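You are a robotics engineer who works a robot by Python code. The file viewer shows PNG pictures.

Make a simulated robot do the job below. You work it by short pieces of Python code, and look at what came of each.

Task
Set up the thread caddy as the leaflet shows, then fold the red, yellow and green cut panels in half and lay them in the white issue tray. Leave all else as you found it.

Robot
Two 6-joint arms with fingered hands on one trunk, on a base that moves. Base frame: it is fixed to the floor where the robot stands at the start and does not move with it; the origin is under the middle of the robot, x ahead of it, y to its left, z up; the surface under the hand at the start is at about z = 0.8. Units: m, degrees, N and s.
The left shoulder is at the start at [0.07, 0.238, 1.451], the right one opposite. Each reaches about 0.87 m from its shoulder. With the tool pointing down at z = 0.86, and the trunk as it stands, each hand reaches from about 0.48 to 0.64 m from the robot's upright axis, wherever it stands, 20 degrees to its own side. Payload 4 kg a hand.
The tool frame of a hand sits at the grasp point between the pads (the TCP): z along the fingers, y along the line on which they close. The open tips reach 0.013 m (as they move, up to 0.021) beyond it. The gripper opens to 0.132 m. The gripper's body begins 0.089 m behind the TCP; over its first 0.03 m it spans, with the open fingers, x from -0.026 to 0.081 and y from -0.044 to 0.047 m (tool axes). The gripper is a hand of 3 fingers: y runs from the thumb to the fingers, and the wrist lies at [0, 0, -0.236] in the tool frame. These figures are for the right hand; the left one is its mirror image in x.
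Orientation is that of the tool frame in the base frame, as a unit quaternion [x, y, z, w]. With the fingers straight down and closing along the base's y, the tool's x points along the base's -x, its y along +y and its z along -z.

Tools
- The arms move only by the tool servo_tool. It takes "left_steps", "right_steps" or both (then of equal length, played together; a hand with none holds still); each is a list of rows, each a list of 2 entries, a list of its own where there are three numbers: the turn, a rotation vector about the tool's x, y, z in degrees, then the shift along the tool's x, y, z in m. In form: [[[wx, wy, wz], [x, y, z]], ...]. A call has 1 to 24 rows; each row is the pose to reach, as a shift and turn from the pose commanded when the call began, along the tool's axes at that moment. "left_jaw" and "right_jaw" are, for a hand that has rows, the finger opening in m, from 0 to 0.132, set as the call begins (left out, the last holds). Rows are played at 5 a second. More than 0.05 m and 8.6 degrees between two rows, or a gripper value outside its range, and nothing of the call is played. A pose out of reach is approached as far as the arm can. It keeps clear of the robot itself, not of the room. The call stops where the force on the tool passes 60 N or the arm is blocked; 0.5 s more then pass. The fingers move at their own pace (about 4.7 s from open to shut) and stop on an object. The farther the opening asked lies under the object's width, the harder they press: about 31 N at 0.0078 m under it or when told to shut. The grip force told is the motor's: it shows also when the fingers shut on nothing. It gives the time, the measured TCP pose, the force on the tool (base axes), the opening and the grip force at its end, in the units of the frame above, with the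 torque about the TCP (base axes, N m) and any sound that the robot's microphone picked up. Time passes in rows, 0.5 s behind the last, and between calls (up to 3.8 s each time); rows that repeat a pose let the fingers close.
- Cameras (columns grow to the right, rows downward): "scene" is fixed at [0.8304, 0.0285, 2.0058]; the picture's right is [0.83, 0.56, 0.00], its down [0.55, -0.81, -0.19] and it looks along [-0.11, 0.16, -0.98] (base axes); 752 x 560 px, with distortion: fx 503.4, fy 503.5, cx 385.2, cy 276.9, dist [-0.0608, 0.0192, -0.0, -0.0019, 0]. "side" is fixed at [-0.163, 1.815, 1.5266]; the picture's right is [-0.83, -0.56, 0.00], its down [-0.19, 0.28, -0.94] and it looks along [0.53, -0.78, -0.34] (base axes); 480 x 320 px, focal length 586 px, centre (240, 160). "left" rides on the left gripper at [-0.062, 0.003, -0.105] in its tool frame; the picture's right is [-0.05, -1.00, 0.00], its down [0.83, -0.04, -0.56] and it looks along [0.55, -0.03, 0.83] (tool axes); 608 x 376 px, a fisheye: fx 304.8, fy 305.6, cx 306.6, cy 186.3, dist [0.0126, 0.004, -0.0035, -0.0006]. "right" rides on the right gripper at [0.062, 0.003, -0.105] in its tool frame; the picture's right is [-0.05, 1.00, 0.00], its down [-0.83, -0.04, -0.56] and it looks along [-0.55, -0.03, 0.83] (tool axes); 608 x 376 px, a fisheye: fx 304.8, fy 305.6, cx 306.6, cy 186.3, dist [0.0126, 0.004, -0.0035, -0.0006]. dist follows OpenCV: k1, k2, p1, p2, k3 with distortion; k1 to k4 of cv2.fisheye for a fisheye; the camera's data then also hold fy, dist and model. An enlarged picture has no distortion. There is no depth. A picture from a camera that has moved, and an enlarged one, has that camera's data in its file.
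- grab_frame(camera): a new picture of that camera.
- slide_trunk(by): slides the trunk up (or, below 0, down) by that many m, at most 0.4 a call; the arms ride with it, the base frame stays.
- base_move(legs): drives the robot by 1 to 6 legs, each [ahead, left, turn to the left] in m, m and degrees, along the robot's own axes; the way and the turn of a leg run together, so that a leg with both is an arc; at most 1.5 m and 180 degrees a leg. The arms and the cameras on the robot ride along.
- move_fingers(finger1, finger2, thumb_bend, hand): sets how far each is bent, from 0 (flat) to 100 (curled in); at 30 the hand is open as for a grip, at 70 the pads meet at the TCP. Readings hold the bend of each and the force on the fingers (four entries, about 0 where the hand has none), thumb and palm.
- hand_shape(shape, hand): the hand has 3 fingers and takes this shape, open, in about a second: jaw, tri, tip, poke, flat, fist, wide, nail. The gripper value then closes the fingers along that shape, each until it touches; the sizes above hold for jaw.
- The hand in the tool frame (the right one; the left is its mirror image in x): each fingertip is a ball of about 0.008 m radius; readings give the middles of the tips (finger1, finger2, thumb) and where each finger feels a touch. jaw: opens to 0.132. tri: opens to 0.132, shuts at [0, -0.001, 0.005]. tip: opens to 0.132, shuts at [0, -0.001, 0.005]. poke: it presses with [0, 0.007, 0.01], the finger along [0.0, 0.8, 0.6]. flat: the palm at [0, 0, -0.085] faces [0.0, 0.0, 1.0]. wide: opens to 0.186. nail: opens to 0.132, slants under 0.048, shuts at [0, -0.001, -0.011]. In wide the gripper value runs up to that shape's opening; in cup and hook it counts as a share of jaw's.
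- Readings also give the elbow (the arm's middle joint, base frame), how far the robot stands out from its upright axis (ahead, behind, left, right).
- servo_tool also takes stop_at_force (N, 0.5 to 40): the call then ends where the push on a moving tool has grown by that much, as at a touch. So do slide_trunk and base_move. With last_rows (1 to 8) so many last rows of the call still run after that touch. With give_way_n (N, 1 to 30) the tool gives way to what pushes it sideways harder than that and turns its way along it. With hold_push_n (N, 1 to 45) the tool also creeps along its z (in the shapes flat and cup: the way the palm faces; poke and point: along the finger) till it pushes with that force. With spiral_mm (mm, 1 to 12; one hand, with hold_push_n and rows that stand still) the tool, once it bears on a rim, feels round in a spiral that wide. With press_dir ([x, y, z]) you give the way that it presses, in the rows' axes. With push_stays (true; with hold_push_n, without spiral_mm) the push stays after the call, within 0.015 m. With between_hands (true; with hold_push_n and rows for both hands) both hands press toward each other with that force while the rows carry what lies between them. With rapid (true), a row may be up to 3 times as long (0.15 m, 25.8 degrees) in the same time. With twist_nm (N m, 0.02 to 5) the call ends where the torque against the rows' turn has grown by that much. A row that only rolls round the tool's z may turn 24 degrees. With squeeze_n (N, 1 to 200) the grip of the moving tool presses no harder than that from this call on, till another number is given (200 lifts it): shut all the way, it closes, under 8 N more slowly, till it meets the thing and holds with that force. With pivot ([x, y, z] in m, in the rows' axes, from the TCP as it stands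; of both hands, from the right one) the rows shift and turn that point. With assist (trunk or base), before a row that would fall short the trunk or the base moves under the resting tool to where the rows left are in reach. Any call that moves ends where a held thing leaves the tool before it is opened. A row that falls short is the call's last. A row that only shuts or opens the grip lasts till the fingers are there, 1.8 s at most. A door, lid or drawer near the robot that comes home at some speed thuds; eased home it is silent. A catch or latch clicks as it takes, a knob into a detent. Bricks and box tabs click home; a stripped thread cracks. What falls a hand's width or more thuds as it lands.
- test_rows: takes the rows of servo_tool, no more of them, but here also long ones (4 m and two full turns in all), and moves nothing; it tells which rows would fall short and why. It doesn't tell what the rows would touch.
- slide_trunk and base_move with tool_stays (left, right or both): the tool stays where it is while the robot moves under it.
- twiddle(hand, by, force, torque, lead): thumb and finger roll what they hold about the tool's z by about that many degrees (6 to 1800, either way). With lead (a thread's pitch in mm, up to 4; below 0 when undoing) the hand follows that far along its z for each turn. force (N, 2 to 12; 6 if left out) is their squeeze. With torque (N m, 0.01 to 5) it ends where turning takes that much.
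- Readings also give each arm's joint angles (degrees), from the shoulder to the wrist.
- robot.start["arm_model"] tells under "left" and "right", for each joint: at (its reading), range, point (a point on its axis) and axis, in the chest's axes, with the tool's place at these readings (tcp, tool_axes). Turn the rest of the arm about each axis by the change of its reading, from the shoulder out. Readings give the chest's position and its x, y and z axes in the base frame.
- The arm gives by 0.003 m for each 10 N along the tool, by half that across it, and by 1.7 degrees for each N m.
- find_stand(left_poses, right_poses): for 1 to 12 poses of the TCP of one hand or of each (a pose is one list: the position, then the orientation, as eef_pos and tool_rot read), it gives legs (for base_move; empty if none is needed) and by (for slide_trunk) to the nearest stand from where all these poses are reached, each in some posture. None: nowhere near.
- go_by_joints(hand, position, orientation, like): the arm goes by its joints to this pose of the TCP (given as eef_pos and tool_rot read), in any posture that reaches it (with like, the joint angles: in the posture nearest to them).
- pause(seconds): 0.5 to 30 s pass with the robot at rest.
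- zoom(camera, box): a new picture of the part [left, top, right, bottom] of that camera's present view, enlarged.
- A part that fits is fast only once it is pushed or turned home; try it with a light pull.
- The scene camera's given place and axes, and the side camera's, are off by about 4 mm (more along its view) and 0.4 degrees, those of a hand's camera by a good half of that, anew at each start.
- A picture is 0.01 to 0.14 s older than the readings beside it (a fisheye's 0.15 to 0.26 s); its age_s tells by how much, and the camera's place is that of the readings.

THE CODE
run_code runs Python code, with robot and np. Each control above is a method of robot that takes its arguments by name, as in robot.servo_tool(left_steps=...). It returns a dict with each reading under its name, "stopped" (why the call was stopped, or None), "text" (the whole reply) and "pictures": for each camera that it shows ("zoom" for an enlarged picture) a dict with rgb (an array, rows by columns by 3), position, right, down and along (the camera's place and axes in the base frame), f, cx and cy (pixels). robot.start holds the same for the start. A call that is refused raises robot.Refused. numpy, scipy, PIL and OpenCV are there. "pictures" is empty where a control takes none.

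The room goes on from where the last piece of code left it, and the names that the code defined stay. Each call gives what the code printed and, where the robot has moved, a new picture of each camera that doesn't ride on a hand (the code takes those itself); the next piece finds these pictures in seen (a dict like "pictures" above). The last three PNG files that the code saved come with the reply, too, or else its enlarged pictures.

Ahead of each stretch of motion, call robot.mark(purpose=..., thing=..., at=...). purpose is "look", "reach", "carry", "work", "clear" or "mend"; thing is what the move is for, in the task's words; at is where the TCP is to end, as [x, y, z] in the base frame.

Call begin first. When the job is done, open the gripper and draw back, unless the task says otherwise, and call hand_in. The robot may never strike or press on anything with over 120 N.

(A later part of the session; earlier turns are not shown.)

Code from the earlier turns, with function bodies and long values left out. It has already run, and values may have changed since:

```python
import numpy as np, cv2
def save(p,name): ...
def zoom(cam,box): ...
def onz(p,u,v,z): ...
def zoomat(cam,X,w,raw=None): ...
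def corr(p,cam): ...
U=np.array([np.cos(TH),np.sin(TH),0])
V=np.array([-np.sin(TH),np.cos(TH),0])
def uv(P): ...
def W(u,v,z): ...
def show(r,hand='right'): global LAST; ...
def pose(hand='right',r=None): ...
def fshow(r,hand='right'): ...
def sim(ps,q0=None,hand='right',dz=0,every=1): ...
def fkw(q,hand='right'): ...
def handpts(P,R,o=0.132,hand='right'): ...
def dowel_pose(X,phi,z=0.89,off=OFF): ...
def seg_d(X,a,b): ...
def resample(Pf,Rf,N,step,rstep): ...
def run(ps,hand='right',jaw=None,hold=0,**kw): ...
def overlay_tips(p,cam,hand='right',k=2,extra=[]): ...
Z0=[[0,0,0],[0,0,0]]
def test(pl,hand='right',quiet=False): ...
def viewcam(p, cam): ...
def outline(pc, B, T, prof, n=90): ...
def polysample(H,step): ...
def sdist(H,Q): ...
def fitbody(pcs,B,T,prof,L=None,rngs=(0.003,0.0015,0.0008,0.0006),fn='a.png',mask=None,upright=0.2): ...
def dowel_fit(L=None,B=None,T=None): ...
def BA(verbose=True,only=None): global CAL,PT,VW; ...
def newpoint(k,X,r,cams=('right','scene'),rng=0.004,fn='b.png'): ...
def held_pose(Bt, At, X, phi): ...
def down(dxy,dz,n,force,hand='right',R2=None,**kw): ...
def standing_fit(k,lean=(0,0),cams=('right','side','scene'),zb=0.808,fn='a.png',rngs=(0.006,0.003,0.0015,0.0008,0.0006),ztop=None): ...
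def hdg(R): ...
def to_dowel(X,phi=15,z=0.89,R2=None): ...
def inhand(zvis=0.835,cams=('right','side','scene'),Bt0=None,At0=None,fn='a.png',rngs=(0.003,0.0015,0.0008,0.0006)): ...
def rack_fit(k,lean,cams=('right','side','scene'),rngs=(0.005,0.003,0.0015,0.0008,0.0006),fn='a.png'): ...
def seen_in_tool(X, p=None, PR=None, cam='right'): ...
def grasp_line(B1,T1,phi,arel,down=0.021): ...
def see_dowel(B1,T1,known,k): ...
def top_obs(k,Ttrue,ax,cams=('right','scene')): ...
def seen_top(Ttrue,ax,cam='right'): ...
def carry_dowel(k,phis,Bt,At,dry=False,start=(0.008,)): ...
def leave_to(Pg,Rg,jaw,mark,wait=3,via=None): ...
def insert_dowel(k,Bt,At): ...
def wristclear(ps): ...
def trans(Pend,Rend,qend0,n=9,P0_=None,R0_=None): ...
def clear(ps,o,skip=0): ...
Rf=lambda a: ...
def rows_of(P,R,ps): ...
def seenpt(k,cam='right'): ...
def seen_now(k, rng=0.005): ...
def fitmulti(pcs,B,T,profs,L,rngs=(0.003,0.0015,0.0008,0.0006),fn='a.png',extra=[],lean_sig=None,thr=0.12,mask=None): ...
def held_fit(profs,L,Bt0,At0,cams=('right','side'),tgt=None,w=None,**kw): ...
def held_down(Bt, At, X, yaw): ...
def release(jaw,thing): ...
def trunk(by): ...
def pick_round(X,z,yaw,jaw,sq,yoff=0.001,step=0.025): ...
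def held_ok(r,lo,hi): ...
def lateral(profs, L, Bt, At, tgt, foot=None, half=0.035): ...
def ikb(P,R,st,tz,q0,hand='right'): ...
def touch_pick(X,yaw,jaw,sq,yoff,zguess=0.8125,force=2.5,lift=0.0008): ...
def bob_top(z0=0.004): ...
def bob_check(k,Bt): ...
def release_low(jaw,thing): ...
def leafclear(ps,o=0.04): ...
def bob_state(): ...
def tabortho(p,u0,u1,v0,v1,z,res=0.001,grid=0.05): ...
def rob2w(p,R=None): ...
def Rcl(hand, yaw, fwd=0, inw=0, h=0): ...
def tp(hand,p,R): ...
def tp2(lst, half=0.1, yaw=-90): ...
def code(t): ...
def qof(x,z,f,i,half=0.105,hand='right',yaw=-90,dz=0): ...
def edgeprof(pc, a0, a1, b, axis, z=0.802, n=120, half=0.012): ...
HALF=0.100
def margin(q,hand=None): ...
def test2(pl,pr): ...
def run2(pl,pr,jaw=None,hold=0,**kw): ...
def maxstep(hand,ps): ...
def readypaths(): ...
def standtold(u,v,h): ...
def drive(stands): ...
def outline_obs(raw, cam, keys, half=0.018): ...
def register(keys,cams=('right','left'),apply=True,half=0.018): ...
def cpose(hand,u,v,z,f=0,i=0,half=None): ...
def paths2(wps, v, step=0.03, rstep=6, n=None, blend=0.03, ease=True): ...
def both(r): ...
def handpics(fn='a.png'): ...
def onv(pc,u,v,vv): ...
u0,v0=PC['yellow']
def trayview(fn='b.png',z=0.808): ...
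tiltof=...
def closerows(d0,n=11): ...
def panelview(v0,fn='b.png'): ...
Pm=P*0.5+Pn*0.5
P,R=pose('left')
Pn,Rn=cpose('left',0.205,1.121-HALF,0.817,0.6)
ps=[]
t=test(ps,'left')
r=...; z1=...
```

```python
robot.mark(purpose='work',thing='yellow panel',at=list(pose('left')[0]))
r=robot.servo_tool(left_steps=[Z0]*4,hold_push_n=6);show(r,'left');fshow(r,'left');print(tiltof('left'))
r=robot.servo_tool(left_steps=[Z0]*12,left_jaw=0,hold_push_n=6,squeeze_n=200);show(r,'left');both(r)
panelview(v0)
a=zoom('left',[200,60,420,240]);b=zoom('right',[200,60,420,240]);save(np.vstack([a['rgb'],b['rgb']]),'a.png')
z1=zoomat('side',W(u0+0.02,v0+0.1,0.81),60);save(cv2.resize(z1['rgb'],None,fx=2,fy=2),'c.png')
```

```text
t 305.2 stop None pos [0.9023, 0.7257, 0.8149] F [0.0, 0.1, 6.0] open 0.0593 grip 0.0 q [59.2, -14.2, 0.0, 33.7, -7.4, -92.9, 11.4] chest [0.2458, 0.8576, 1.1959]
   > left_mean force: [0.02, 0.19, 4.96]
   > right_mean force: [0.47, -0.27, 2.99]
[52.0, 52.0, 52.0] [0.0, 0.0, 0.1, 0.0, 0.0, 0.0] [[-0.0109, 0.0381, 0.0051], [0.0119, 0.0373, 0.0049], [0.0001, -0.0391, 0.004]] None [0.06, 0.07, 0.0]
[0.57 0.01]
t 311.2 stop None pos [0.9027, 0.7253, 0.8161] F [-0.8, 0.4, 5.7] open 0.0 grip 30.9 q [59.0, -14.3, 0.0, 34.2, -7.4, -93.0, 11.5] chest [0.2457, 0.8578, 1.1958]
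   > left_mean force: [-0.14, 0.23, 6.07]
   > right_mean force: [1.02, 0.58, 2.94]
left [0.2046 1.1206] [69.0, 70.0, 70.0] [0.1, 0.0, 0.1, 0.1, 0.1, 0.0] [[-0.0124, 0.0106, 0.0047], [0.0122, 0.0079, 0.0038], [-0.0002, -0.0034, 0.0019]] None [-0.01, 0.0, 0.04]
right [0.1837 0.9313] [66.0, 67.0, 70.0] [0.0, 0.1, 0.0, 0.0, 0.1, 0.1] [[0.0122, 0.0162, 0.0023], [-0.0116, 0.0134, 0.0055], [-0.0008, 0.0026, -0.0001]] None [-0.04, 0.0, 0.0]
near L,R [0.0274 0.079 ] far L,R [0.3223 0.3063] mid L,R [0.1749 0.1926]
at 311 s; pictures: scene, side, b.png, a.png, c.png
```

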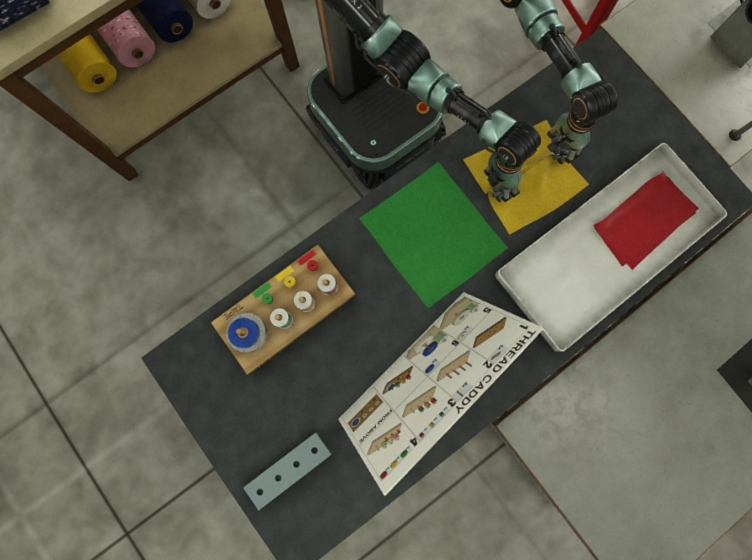

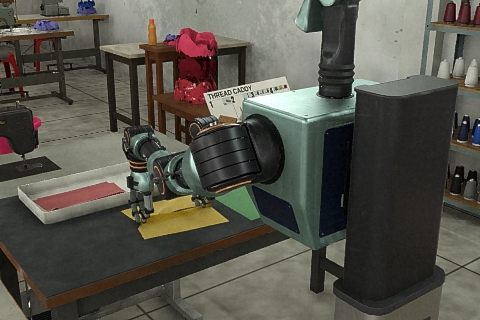

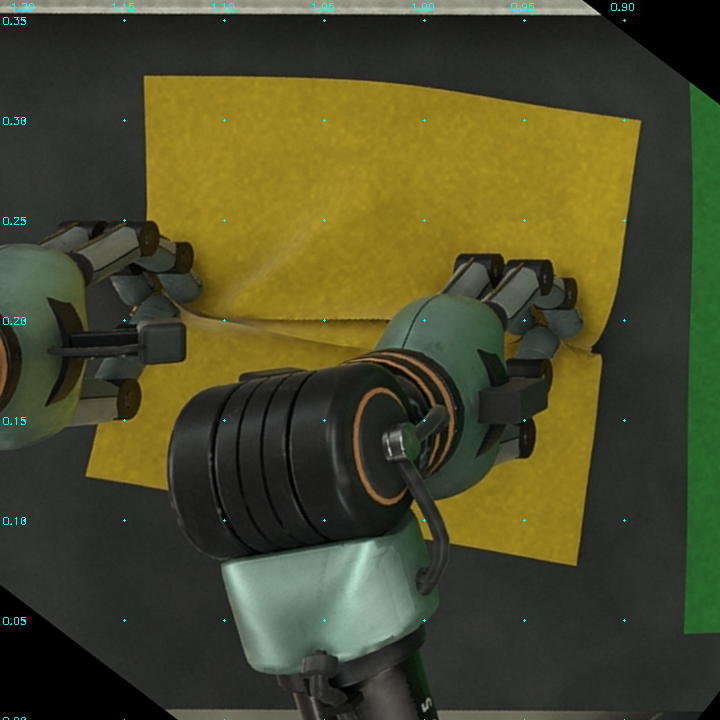

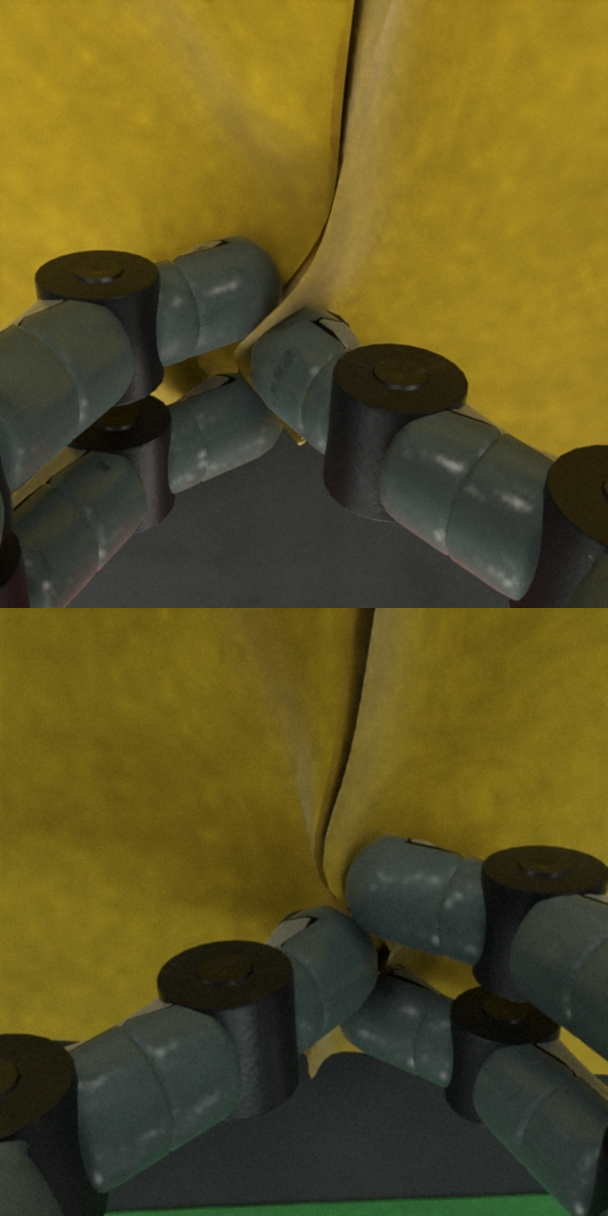

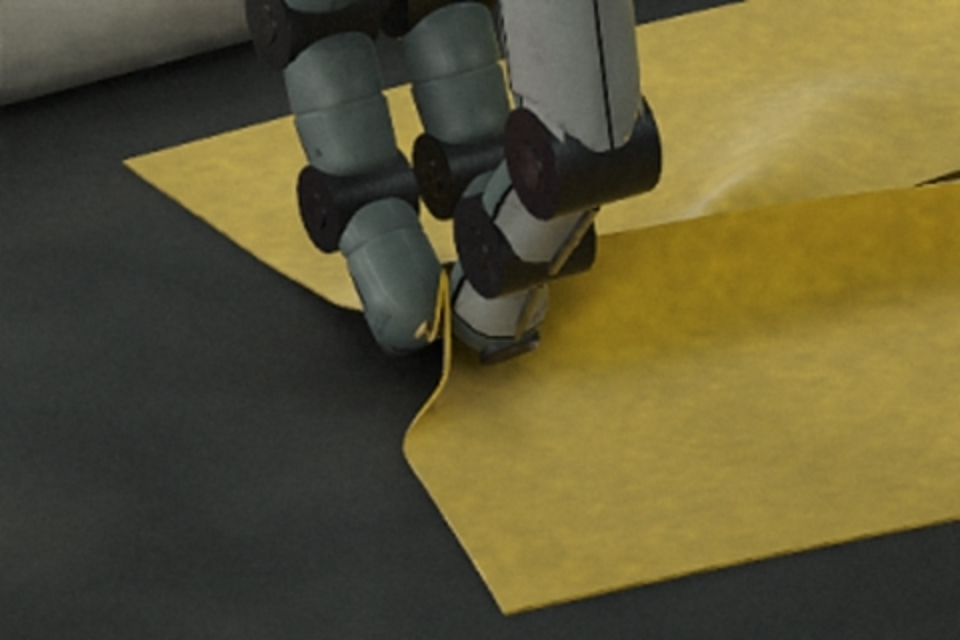

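```python
P,R=pose('left');robot.mark(purpose='mend',thing='yellow panel',at=list(P-0.033*U-0.005*V))
_,Rn=cpose('left',0.2,v0,0.8,1.0)
ps=[(P+(-0.033*U-0.005*V)*min(1,(i+1)/11),Rn) for i in range(13)]
t=test(ps,'left');print(t);sim(ps,hand='left',every=12)
if 'every row' in t:
    r=run(ps,'left',jaw=0.064,hold_push_n=5);both(r)
    panelview(v0);handpics()
    z1=zoomat('side',W(u0,v0+0.1,0.81),60);save(cv2.resize(z1['rgb'],None,fx=2,fy=2),'c.png')
```

```text
every row is in reach
0 [0.9   0.726 0.816] [ 59. -14.  34.  -8. -93.  12.] m 9 
12 [0.87  0.731 0.816] [  49.  -16.   52.  -11. -101.   10.] m 7 
t 314.3 stop None pos [0.8691, 0.7319, 0.8147] F [3.2, 0.6, 4.6] open 0.0669 grip 0.1 q [48.2, -16.6, 0.0, 53.3, -11.4, -101.6, 9.7] chest [0.2463, 0.8577, 1.1958]
   > left_mean force: [2.65, 0.52, 4.61]
   > right_mean force: [-0.07, -0.2, 3.74]
left [0.1707 1.1156] [50.0, 49.0, 51.0] [0.0, 0.0, 0.0, 0.0, 2.5, 0.0] [[-0.0116, 0.0412, 0.005], [0.0118, 0.0418, 0.0049], [-0.0003, -0.0409, 0.0035]] [None, None, [0.0003, -0.0465, 0.0139]] [0.02, 0.08, -0.06]
right [0.184  0.9307] [67.0, 67.0, 70.0] [0.1, 0.0, 0.0, 0.0, 0.1, 0.0] [[0.0121, 0.0154, 0.0023], [-0.0121, 0.0125, 0.005], [-0.0008, 0.0026, -0.0001]] None [-0.06, -0.01, 0.0]
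near L,R [0.0272 0.0805] far L,R [0.3123 0.3041] mid L,R [0.1698 0.1923]
at 314 s; pictures: scene, side, b.png, a.png, c.png
```

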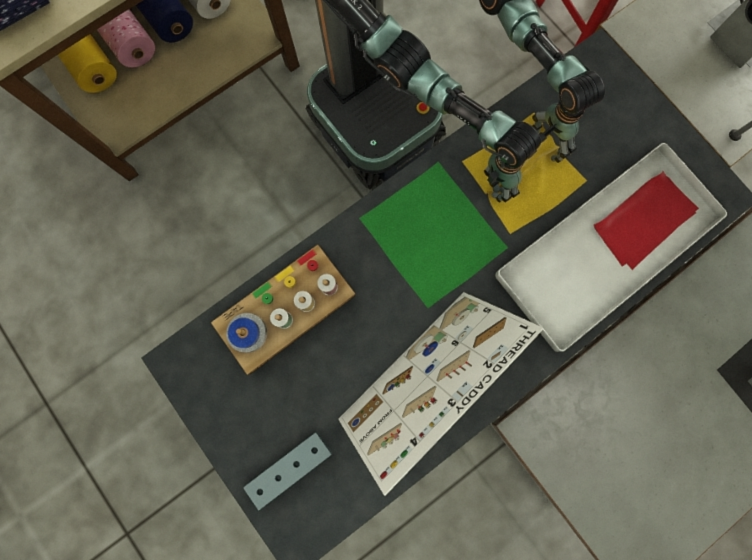

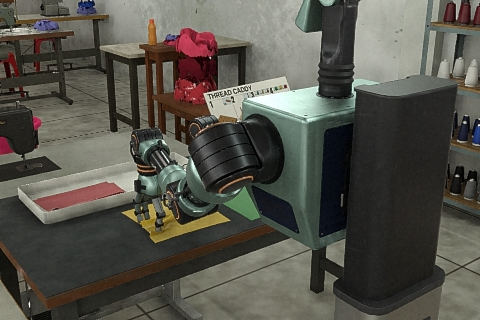

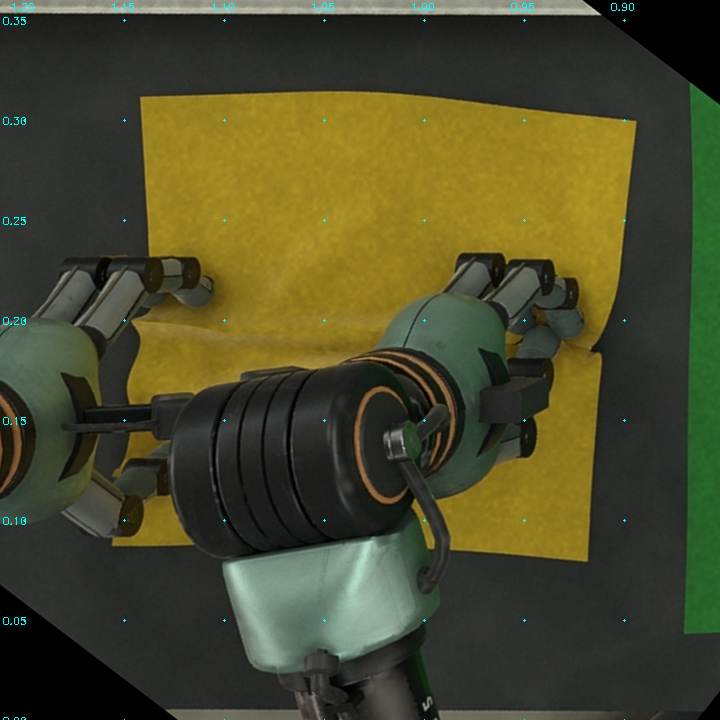

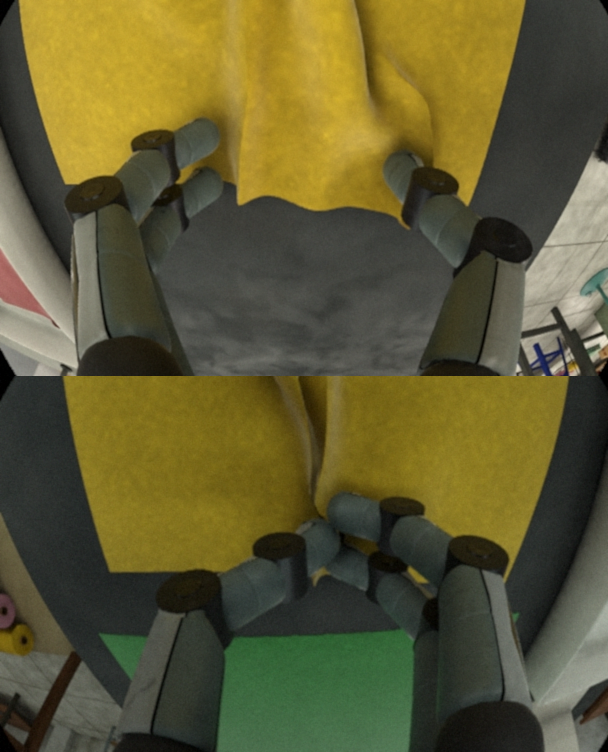

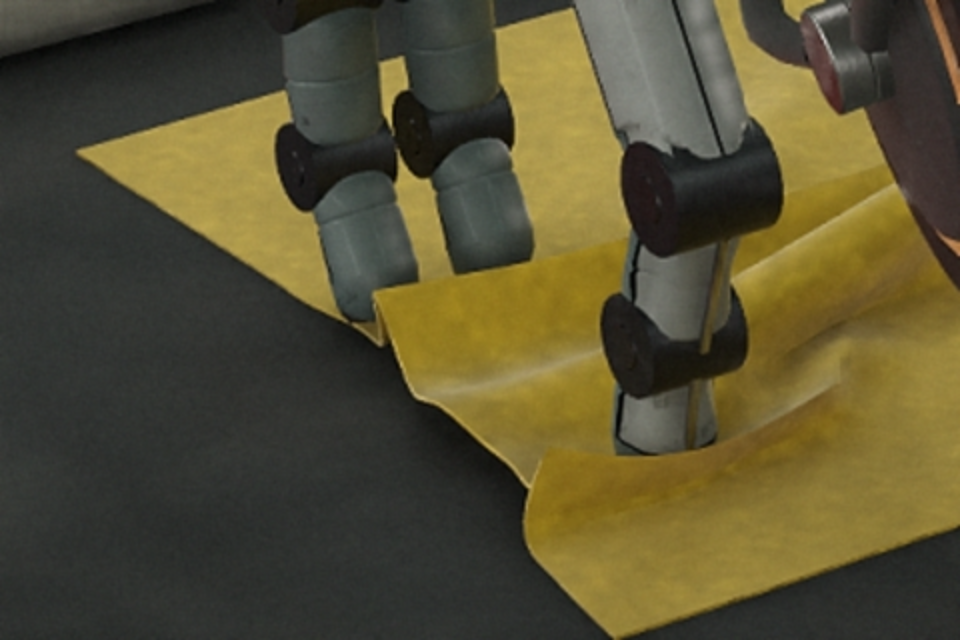

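```python
pcs=corr(z1,'side')
for nm,(a,b),vv in (('far corner',(77,152),1.142),('mid',(290,292),1.139),('far foot',(382,345),1.139),('crest',(376,292),1.140),('k',(415,398),1.141),('k2',(440,408),1.142),('trough',(530,487),1.144),('crest2',(542,458),1.146),('k3',(526,535),1.15),('near corner',(613,636),1.156)):
    print(nm,np.round(onv(pcs,a/2,b/2,vv),4),np.round(uv(onz(pcs,a/2,b/2,0.801)),4))
a=zoom('left',[120,60,500,260]);save(a['rgb'],'a.png')
zc=zoomat('scene',W(0.17,1.13,0.81),90);save(zc['rgb'],'b.png')
```

```text
far corner [0.3167 1.142  0.7983] [0.3113 1.1445]
mid [0.2391 1.139  0.7989] [0.2351 1.1409]
far foot [0.2045 1.139  0.802 ] [0.2064 1.138 ]
crest [0.2036 1.14   0.8129] [0.2261 1.1287]
k [0.1891 1.141  0.7984] [0.1844 1.1434]
k2 [0.178  1.142  0.8012] [0.1784 1.1418]
trough [0.1426 1.144  0.801 ] [0.1426 1.144 ]
crest2 [0.1339 1.146  0.8105] [0.151  1.1371]
k3 [0.1335 1.15   0.7975] [0.1273 1.1532]
near corner [0.0932 1.156  0.7972] [0.0869 1.1594]
at 314 s; pictures: a.png, b.png
```

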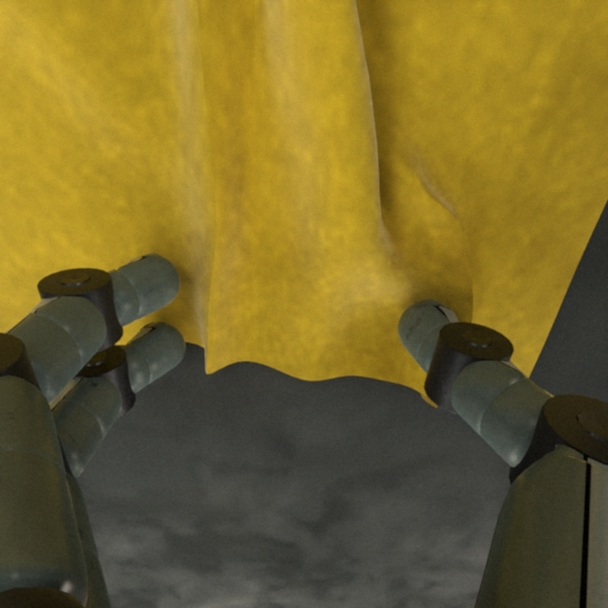

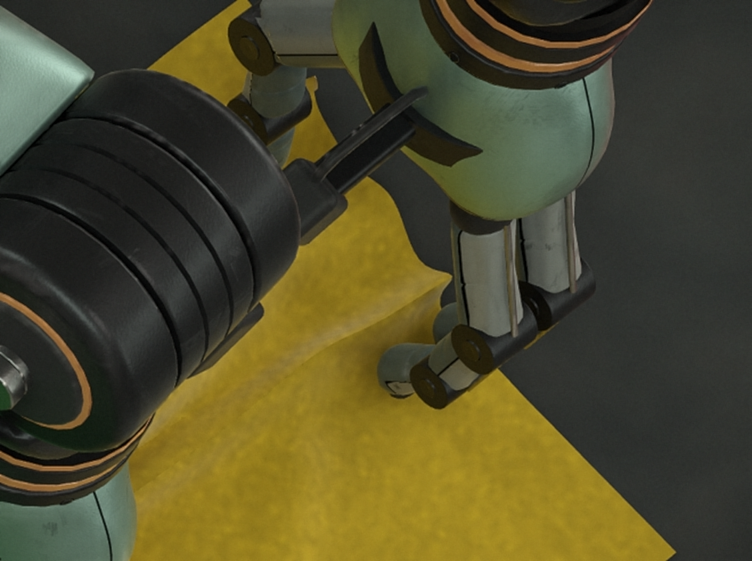

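```python
P,R=pose('left');Pn,Rn=cpose('left',0.1858,1.116-HALF,0.818,0.6)
robot.mark(purpose='mend',thing='yellow panel',at=list(Pn))
ps=[]
for k,z in zip([0,0.15,0.35,0.6,0.85,1,1,1],[0.824,0.831,0.833,0.833,0.832,0.828,0.822,0.818]):
    p_=P*(1-k)+Pn*k;p_[2]=z;ps.append((p_,Rn))
t=test(ps,'left');print(len(ps),t)
if 'every row' in t:
    r=run(ps,'left',jaw=0.039);both(r)
    panelview(v0);a=zoom('left',[120,60,500,260]);save(a['rgb'],'a.png')
    z1=zoomat('side',W(u0,v0+0.1,0.81),60);save(cv2.resize(z1['rgb'],None,fx=2,fy=2),'c.png')
```

```text
8 every row is in reach
t 316.5 stop None pos [0.8831, 0.7271, 0.8152] F [0.1, -0.1, 0.1] open 0.0642 grip 0.0 q [52.5, -15.7, 0.0, 45.9, -9.7, -98.5, 10.7] chest [0.2463, 0.8574, 1.1958]
left [0.1855 1.1158] [50.0, 51.0, 51.0] [0.0, 0.0, 0.0, 0.0, 0.0, 0.0] [[-0.0121, 0.0406, 0.0051], [0.0116, 0.0396, 0.0047], [0.0004, -0.0413, 0.005]] None [0.02, 0.03, 0.0]
right [0.184  0.9306] [67.0, 67.0, 70.0] [0.0, 0.1, 0.1, 0.0, 0.0, 0.0] [[0.0121, 0.0154, 0.0023], [-0.0121, 0.0125, 0.005], [-0.0008, 0.0026, -0.0001]] None [-0.06, -0.02, 0.0]
near L,R [0.0586 0.0805] far L,R [0.3094 0.3042] mid L,R [0.184  0.1924]
at 317 s; pictures: scene, side, b.png, a.png, c.png
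```

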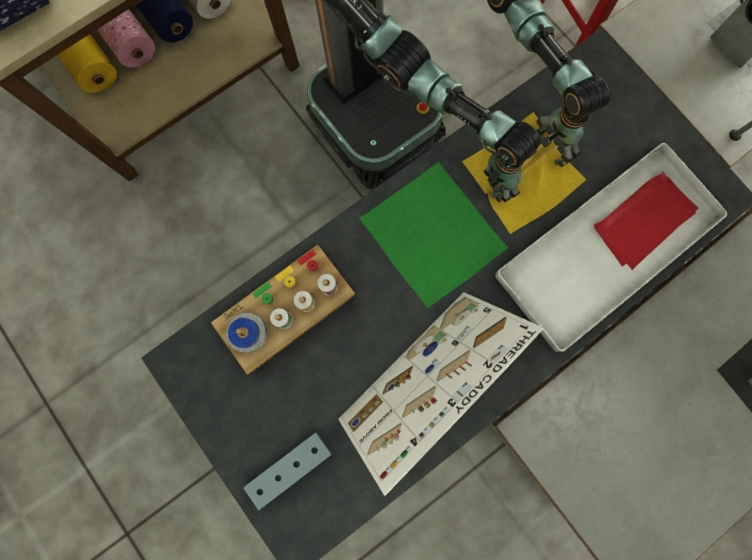

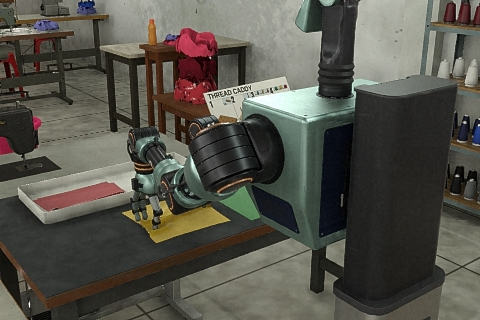

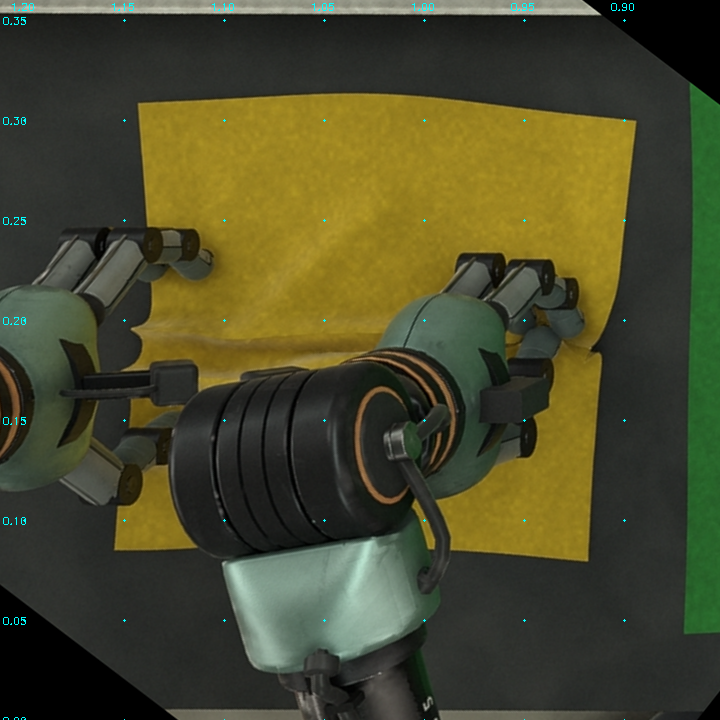

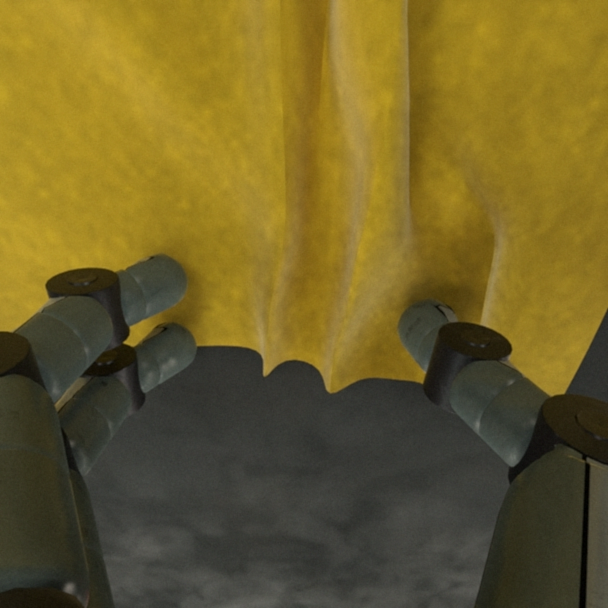

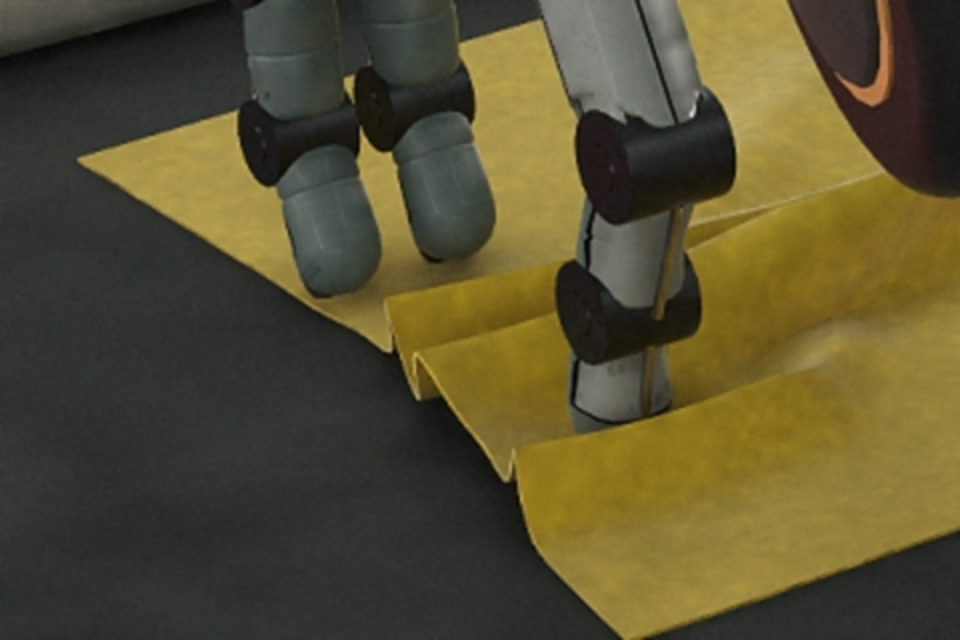

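```python
P,R=pose('left');Pn,Rn=cpose('left',0.187,1.116-HALF,0.8175,0.5)
r=run([(Pn,Rn)]*6,'left',jaw=0.034);both(r)
panelview(v0);a=zoom('left',[120,60,500,260]);save(a['rgb'],'a.png')
z1=zoomat('side',W(u0,v0+0.1,0.81),60);save(cv2.resize(z1['rgb'],None,fx=2,fy=2),'c.png')
```

```text
t 317.8 stop None pos [0.8843, 0.7268, 0.8175] F [-0.2, -0.1, -0.1] open 0.0642 grip 0.1 q [52.9, -15.7, 0.0, 45.5, -9.6, -98.6, 10.7] chest [0.2464, 0.8574, 1.1958]
   > left_mean force: [-0.06, -0.15, -0.08]
   > right_mean force: [-0.14, -0.27, 3.87]
left [0.1867 1.1159] [50.0, 51.0, 51.0] [0.1, 0.0, 0.0, 0.1, 0.1, 0.1] [[-0.0121, 0.0406, 0.0051], [0.0116, 0.0396, 0.0047], [0.0004, -0.0413, 0.005]] None [0.01, -0.03, -0.01]
right [0.184  0.9306] [67.0, 67.0, 70.0] [0.1, 0.0, 0.0, 0.0, 0.0, 0.0] [[0.0121, 0.0154, 0.0023], [-0.0121, 0.0125, 0.005], [-0.0008, 0.0026, -0.0001]] None [-0.07, -0.01, -0.01]
near L,R [0.0377 0.0805] far L,R [0.3094 0.3042] mid L,R [0.1736 0.1924]
at 320 s; pictures: scene, side, b.png, a.png, c.png
```

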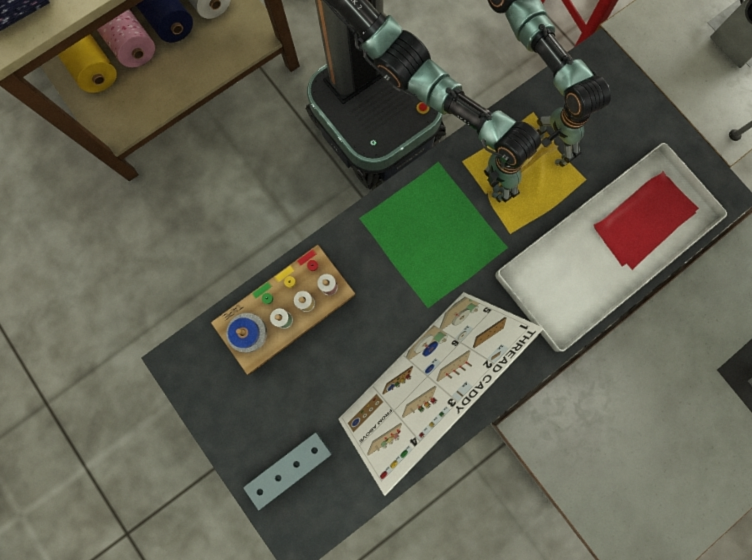

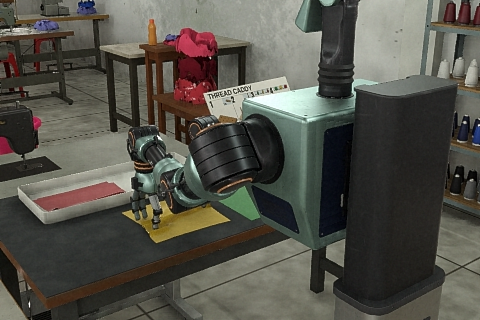

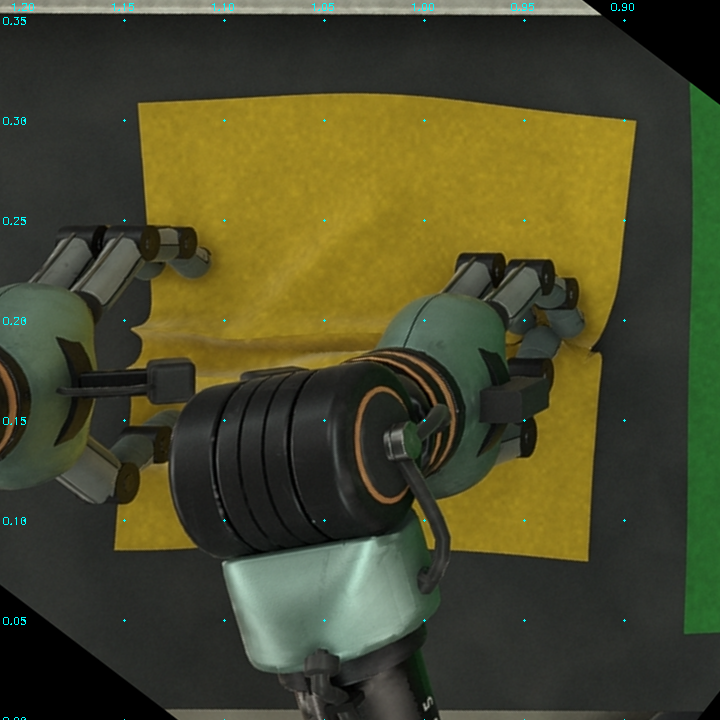

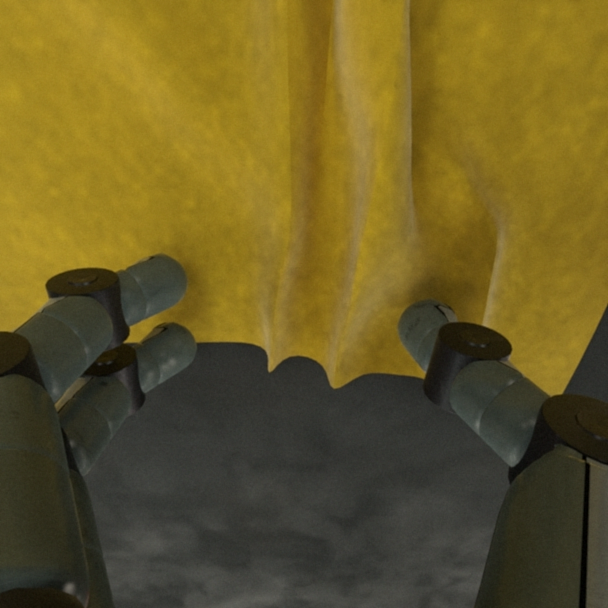

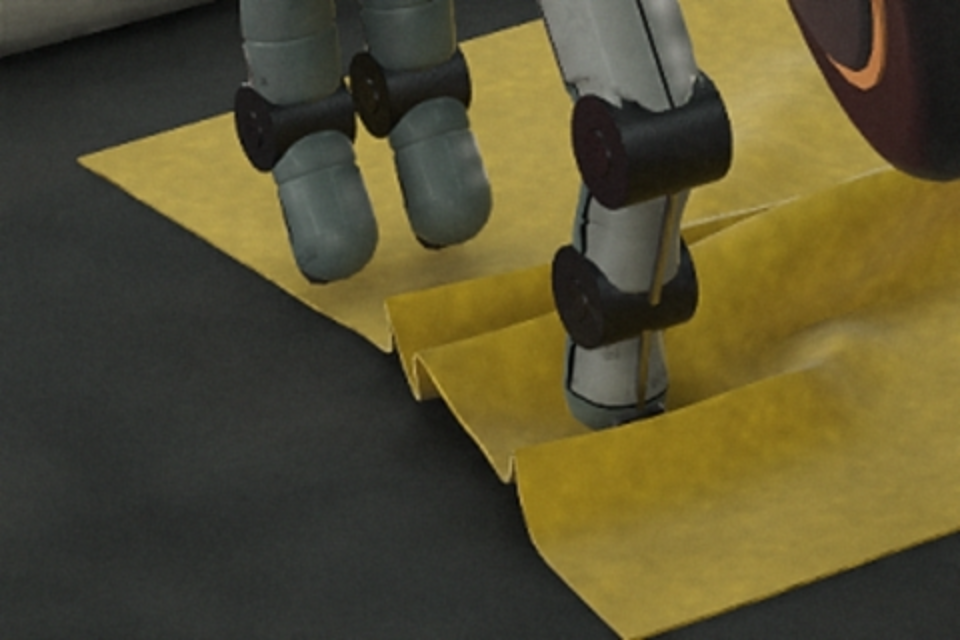

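```python
print(r['text'])
r=robot.move_fingers(finger1=60,finger2=60,thumb_bend=60,hand='left');show(r,'left');both(r)
a=zoom('left',[120,60,500,260]);save(a['rgb'],'a.png')
z1=zoomat('side',W(u0,v0+0.1,0.81),60);save(cv2.resize(z1['rgb'],None,fx=2,fy=2),'c.png')
```

```text
clock: 317.8
left_eef_pos: [0.8843, 0.7268, 0.8175]
left_tool_rot: [0.816, 0.578, 0.003, 0.004]
left_wrist_force: [-0.2, -0.1, -0.1]
left_mean force: [-0.06, -0.15, -0.08]
left_wrist_torque: [0.01, -0.03, -0.01]
left_opening: 0.0642
left_gripper_force: 0.1
left_shape: jaw
left_bend: [50.0, 51.0, 51.0]
left_finger forces: [0.1, 0.0, 0.0, 0.1, 0.1, 0.1]
left_fingertips: [[-0.0121, 0.0406, 0.0051], [0.0116, 0.0396, 0.0047], [0.0004, -0.0413, 0.005]]
left_joint angles: [52.9, -15.7, 0.0, 45.5, -9.6, -98.6, 10.7]
left_elbow: [0.608, 0.892, 1.034]
right_eef_pos: [0.8202, 0.5529, 0.8149]
right_tool_rot: [0.817, 0.577, 0.009, 0.01]
right_wrist_force: [-0.2, -0.2, 4.0]
right_mean force: [-0.14, -0.27, 3.87]
right_wrist_torque: [-0.07, -0.01, -0.01]
right_opening: 0.0046
right_gripper_force: 15.0
right_shape: jaw
right_bend: [67.0, 67.0, 70.0]
right_finger forces: [0.1, 0.0, 0.0, 0.0, 0.0, 0.0]
right_fingertips: [[0.0121, 0.0154, 0.0023], [-0.0121, 0.0125, 0.005], [-0.0008, 0.0026, -0.0001]]
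right_joint angles: [49.8, -14.6, 0.0, 51.1, -9.7, -100.0, 9.7]
right_elbow: [0.5, 0.604, 1.019]
left joints allow a turn about the tool's z of: [180.0, -160.0]
trunk travel left (down, up): [-0.642, 0.298]
robot x, y, heading: [0.2444, 0.8569, -19.2]
stands out: [0.72, 0.26, 0.3, 0.3]
chest position: [0.2464, 0.8574, 1.1958]
chest axes: [[0.9449, -0.3273, -0.0031], [0.3273, 0.9449, 0.0], [0.003, -0.0011, 1.0]]
t 322.4 stop None pos [0.8842, 0.7267, 0.8174] F [0.0, -0.2, -0.1] open 0.0365 grip 0.0 q [52.9, -15.7, 0.0, 45.5, -9.6, -98.6, 10.7] chest [0.2464, 0.8574, 1.1958]
   > left_mean force: [-0.09, -0.1, -0.08]
   > right_mean force: [-0.13, -0.29, 3.89]
left [0.1867 1.1157] [60.0, 60.0, 61.0] [0.0, 0.0, 0.1, 0.0, 0.0, 0.1] [[-0.0123, 0.0252, 0.0048], [0.0124, 0.025, 0.0048], [0.0003, -0.0268, 0.0054]] None [0.03, 0.01, 0.0]
right [0.184  0.9306] [67.0, 67.0, 70.0] [0.0, 0.0, 0.0, 0.1, 0.0, 0.1] [[0.0121, 0.0154, 0.0023], [-0.0121, 0.0125, 0.005], [-0.0008, 0.0026, -0.0001]] None [-0.04, -0.02, 0.0]
at 322 s; pictures: scene, side, a.png, c.png
```

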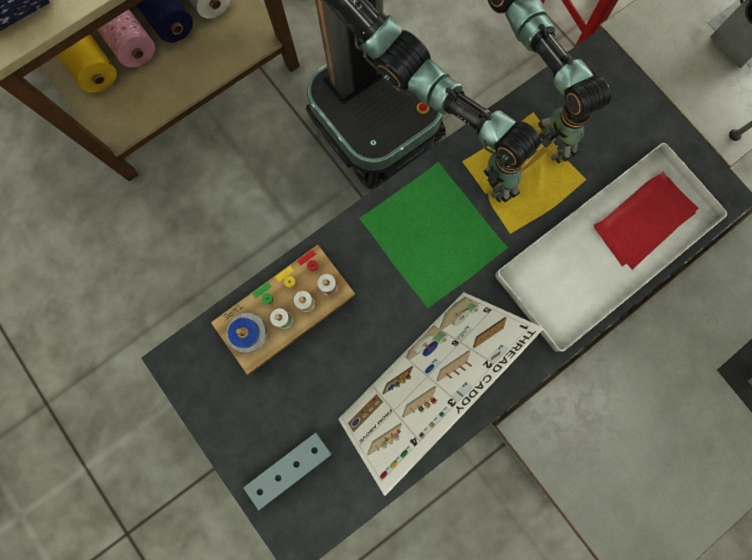

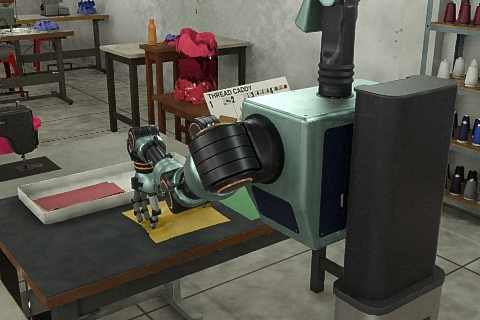

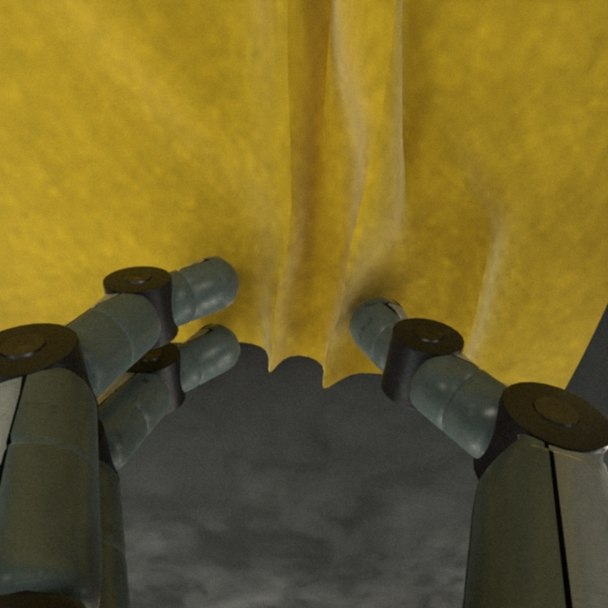

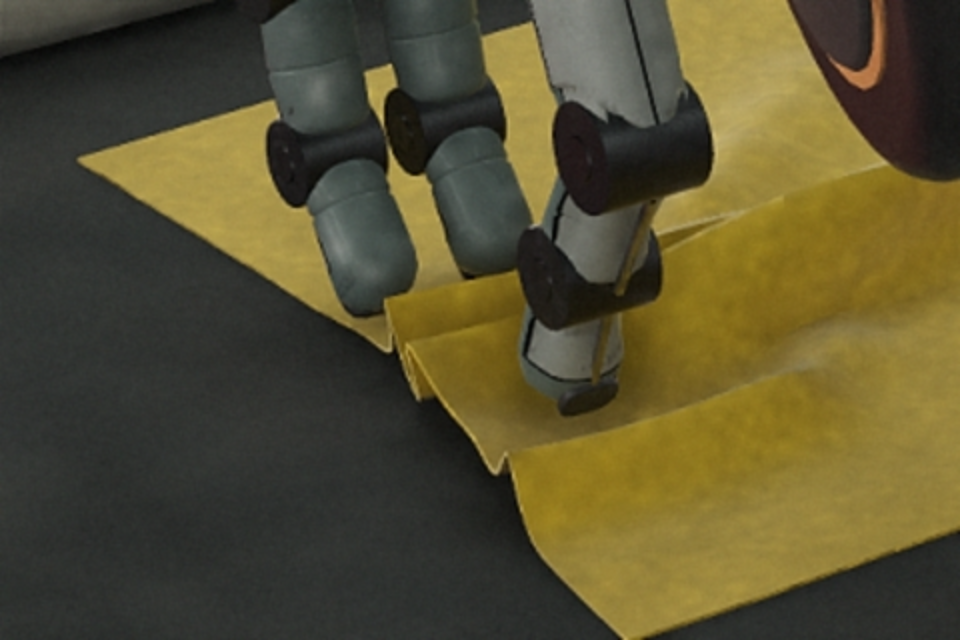

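```python
robot.mark(purpose='work',thing='yellow panel',at=list(pose('left')[0]-[0,0,0.003]))
r=robot.servo_tool(left_steps=[Z0]*4,hold_push_n=6);show(r,'left');fshow(r,'left');print(tiltof('left'))
r=robot.servo_tool(left_steps=[Z0]*6,left_jaw=0,hold_push_n=6);show(r,'left');both(r)
panelview(v0)
a=zoom('left',[200,60,420,240]);save(a['rgb'],'a.png')
z1=zoomat('side',W(u0,v0+0.1,0.81),60);save(cv2.resize(z1['rgb'],None,fx=2,fy=2),'c.png')
```

```text
t 323.6 stop None pos [0.8849, 0.7262, 0.8145] F [0.2, -0.6, 4.6] open 0.0357 grip 0.1 q [52.8, -15.7, 0.0, 45.1, -9.6, -97.8, 10.8] chest [0.2459, 0.8574, 1.1958]
   > left_mean force: [-0.21, -0.16, 3.53]
   > right_mean force: [0.21, -0.33, 3.61]
[61.0, 60.0, 59.0] [0.0, 0.0, 0.0, 0.0, 0.0, 0.1] [[-0.0123, 0.0238, 0.0044], [0.0119, 0.0242, 0.005], [0.0003, -0.0261, 0.0035]] None [0.01, -0.13, -0.01]
[0.89 0.06]
t 326.8 stop None pos [0.8847, 0.7267, 0.8137] F [0.2, -0.2, 6.7] open 0.0038 grip 31.1 q [52.7, -15.6, 0.0, 45.1, -9.7, -97.7, 10.7] chest [0.2456, 0.8576, 1.1959]
   > left_mean force: [0.03, -0.4, 5.07]
   > right_mean force: [0.31, -0.07, 3.47]
left [0.1871 1.1159] [67.0, 68.0, 70.0] [0.1, 0.0, 0.0, 0.1, 0.7, 0.0] [[-0.012, 0.014, 0.0041], [0.012, 0.0115, 0.0043], [-0.0004, -0.0012, 0.003]] [None, None, [0.0005, -0.0032, 0.0129]] [0.04, -0.05, -0.02]
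right [0.1836 0.9307] [67.0, 67.0, 70.0] [0.0, 0.0, 0.0, 0.0, 0.0, 0.0] [[0.0121, 0.0154, 0.0023], [-0.0121, 0.0125, 0.005], [-0.0008, 0.0026, -0.0001]] None [-0.04, -0.03, 0.0]
near L,R [0.0293 0.0805] far L,R [0.3081 0.3041] mid L,R [0.1687 0.1923]
at 327 s; pictures: scene, side, b.png, a.png, c.png
```

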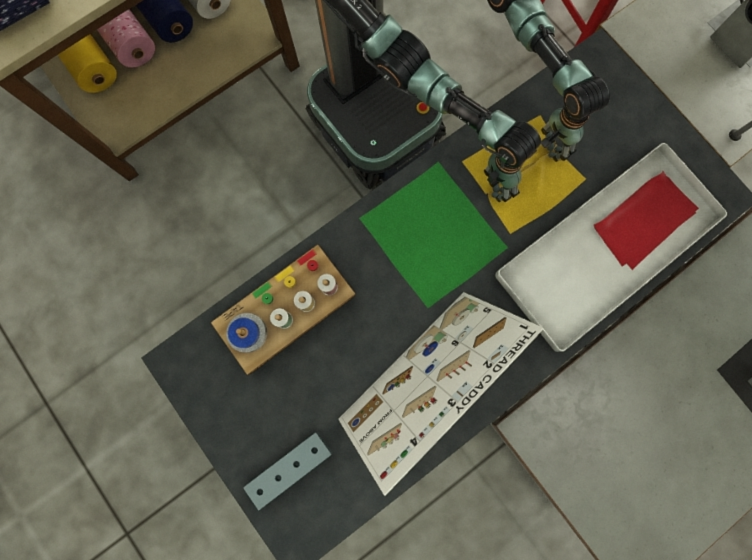

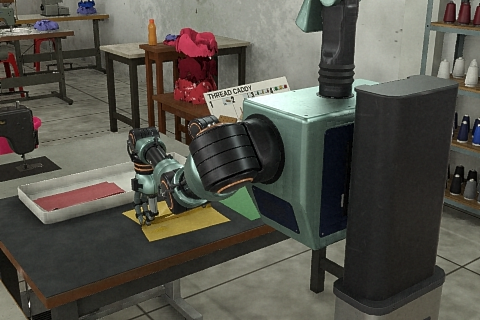

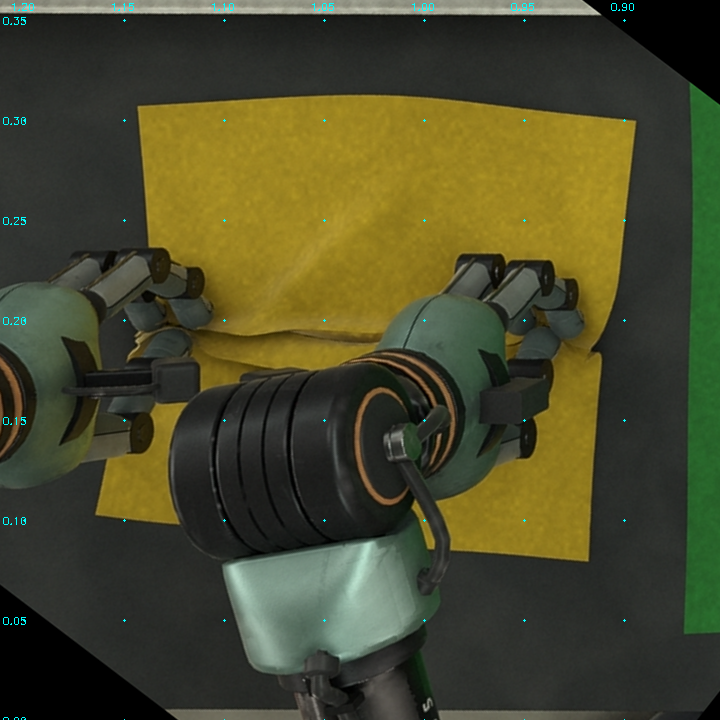

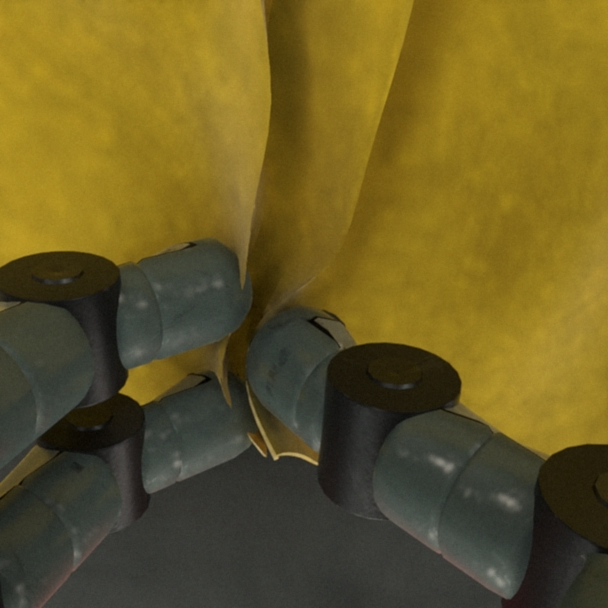

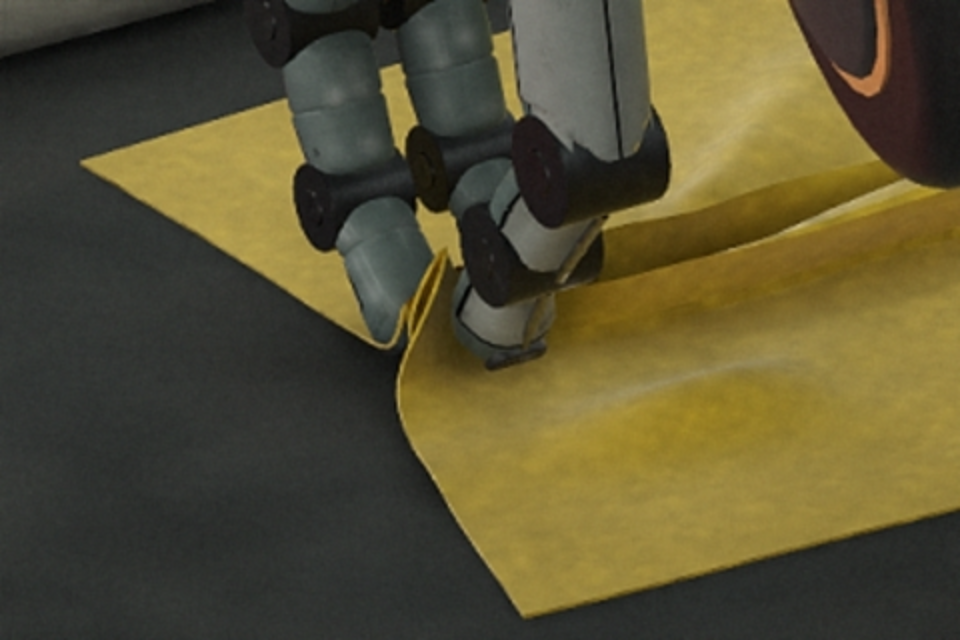

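```python
HALF=0.095;vy=1.0233
robot.mark(purpose='work',thing='yellow panel',at=list(cpose('right',0.285,vy,1.003)[0]))
pl,pr=paths2([(0.186,0.83,1.5),(0.190,0.862,6),(0.228,0.93,18),(0.288,1.003,32)],vy,step=0.016,rstep=4);t=test2(pl,pr);print(len(pl),t)
if 'every row' in t:
    r=run2(pl,pr);both(r)
    a=zoom('left',[220,0,460,200]);b=zoom('right',[150,0,390,200]);save(np.hstack([a['rgb'],b['rgb']]),'a.png')
    zc=zoomat('scene',W(0.29,vy,0.93),200);save(zc['rgb'],'b.png')
    z1=zoomat('side',W(0.29,vy+0.05,0.93),130);save(cv2.resize(z1['rgb'],None,fx=2,fy=2),'c.png')
```

```text
15 every row is in reach
t 330.4 stop None pos [0.9813, 0.6956, 0.999] F [-0.5, -0.2, -0.3] open 0.0027 grip 30.8 q [58.0, -17.9, 0.0, 63.5, -16.1, -90.6, 8.0] chest [0.2472, 0.8572, 1.1958]
t 330.4 stop None pos [0.9183, 0.5158, 1.0019] F [0.0, 0.3, -0.1] open 0.0042 grip 15.1 q [57.5, -16.4, 0.0, 65.3, -14.8, -91.7, 7.1] chest [0.2472, 0.8572, 1.1958]
left [0.2886 1.1187] [67.0, 69.0, 70.0] [0.0, 0.0, 0.1, 0.0, 0.0, 0.0] [[-0.0115, 0.0133, 0.0038], [0.0123, 0.0111, 0.0041], [-0.0005, -0.0018, 0.003]] None [-0.06, -0.05, -0.03]
right [0.2889 0.9281] [67.0, 67.0, 70.0] [0.0, 0.0, 0.0, 0.0, 0.0, 0.0] [[0.0121, 0.0154, 0.0023], [-0.0121, 0.0125, 0.005], [0.0003, 0.0032, -0.0001]] None [0.05, -0.02, 0.03]
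at 331 s; pictures: scene, side, a.png, b.png, c.png
```

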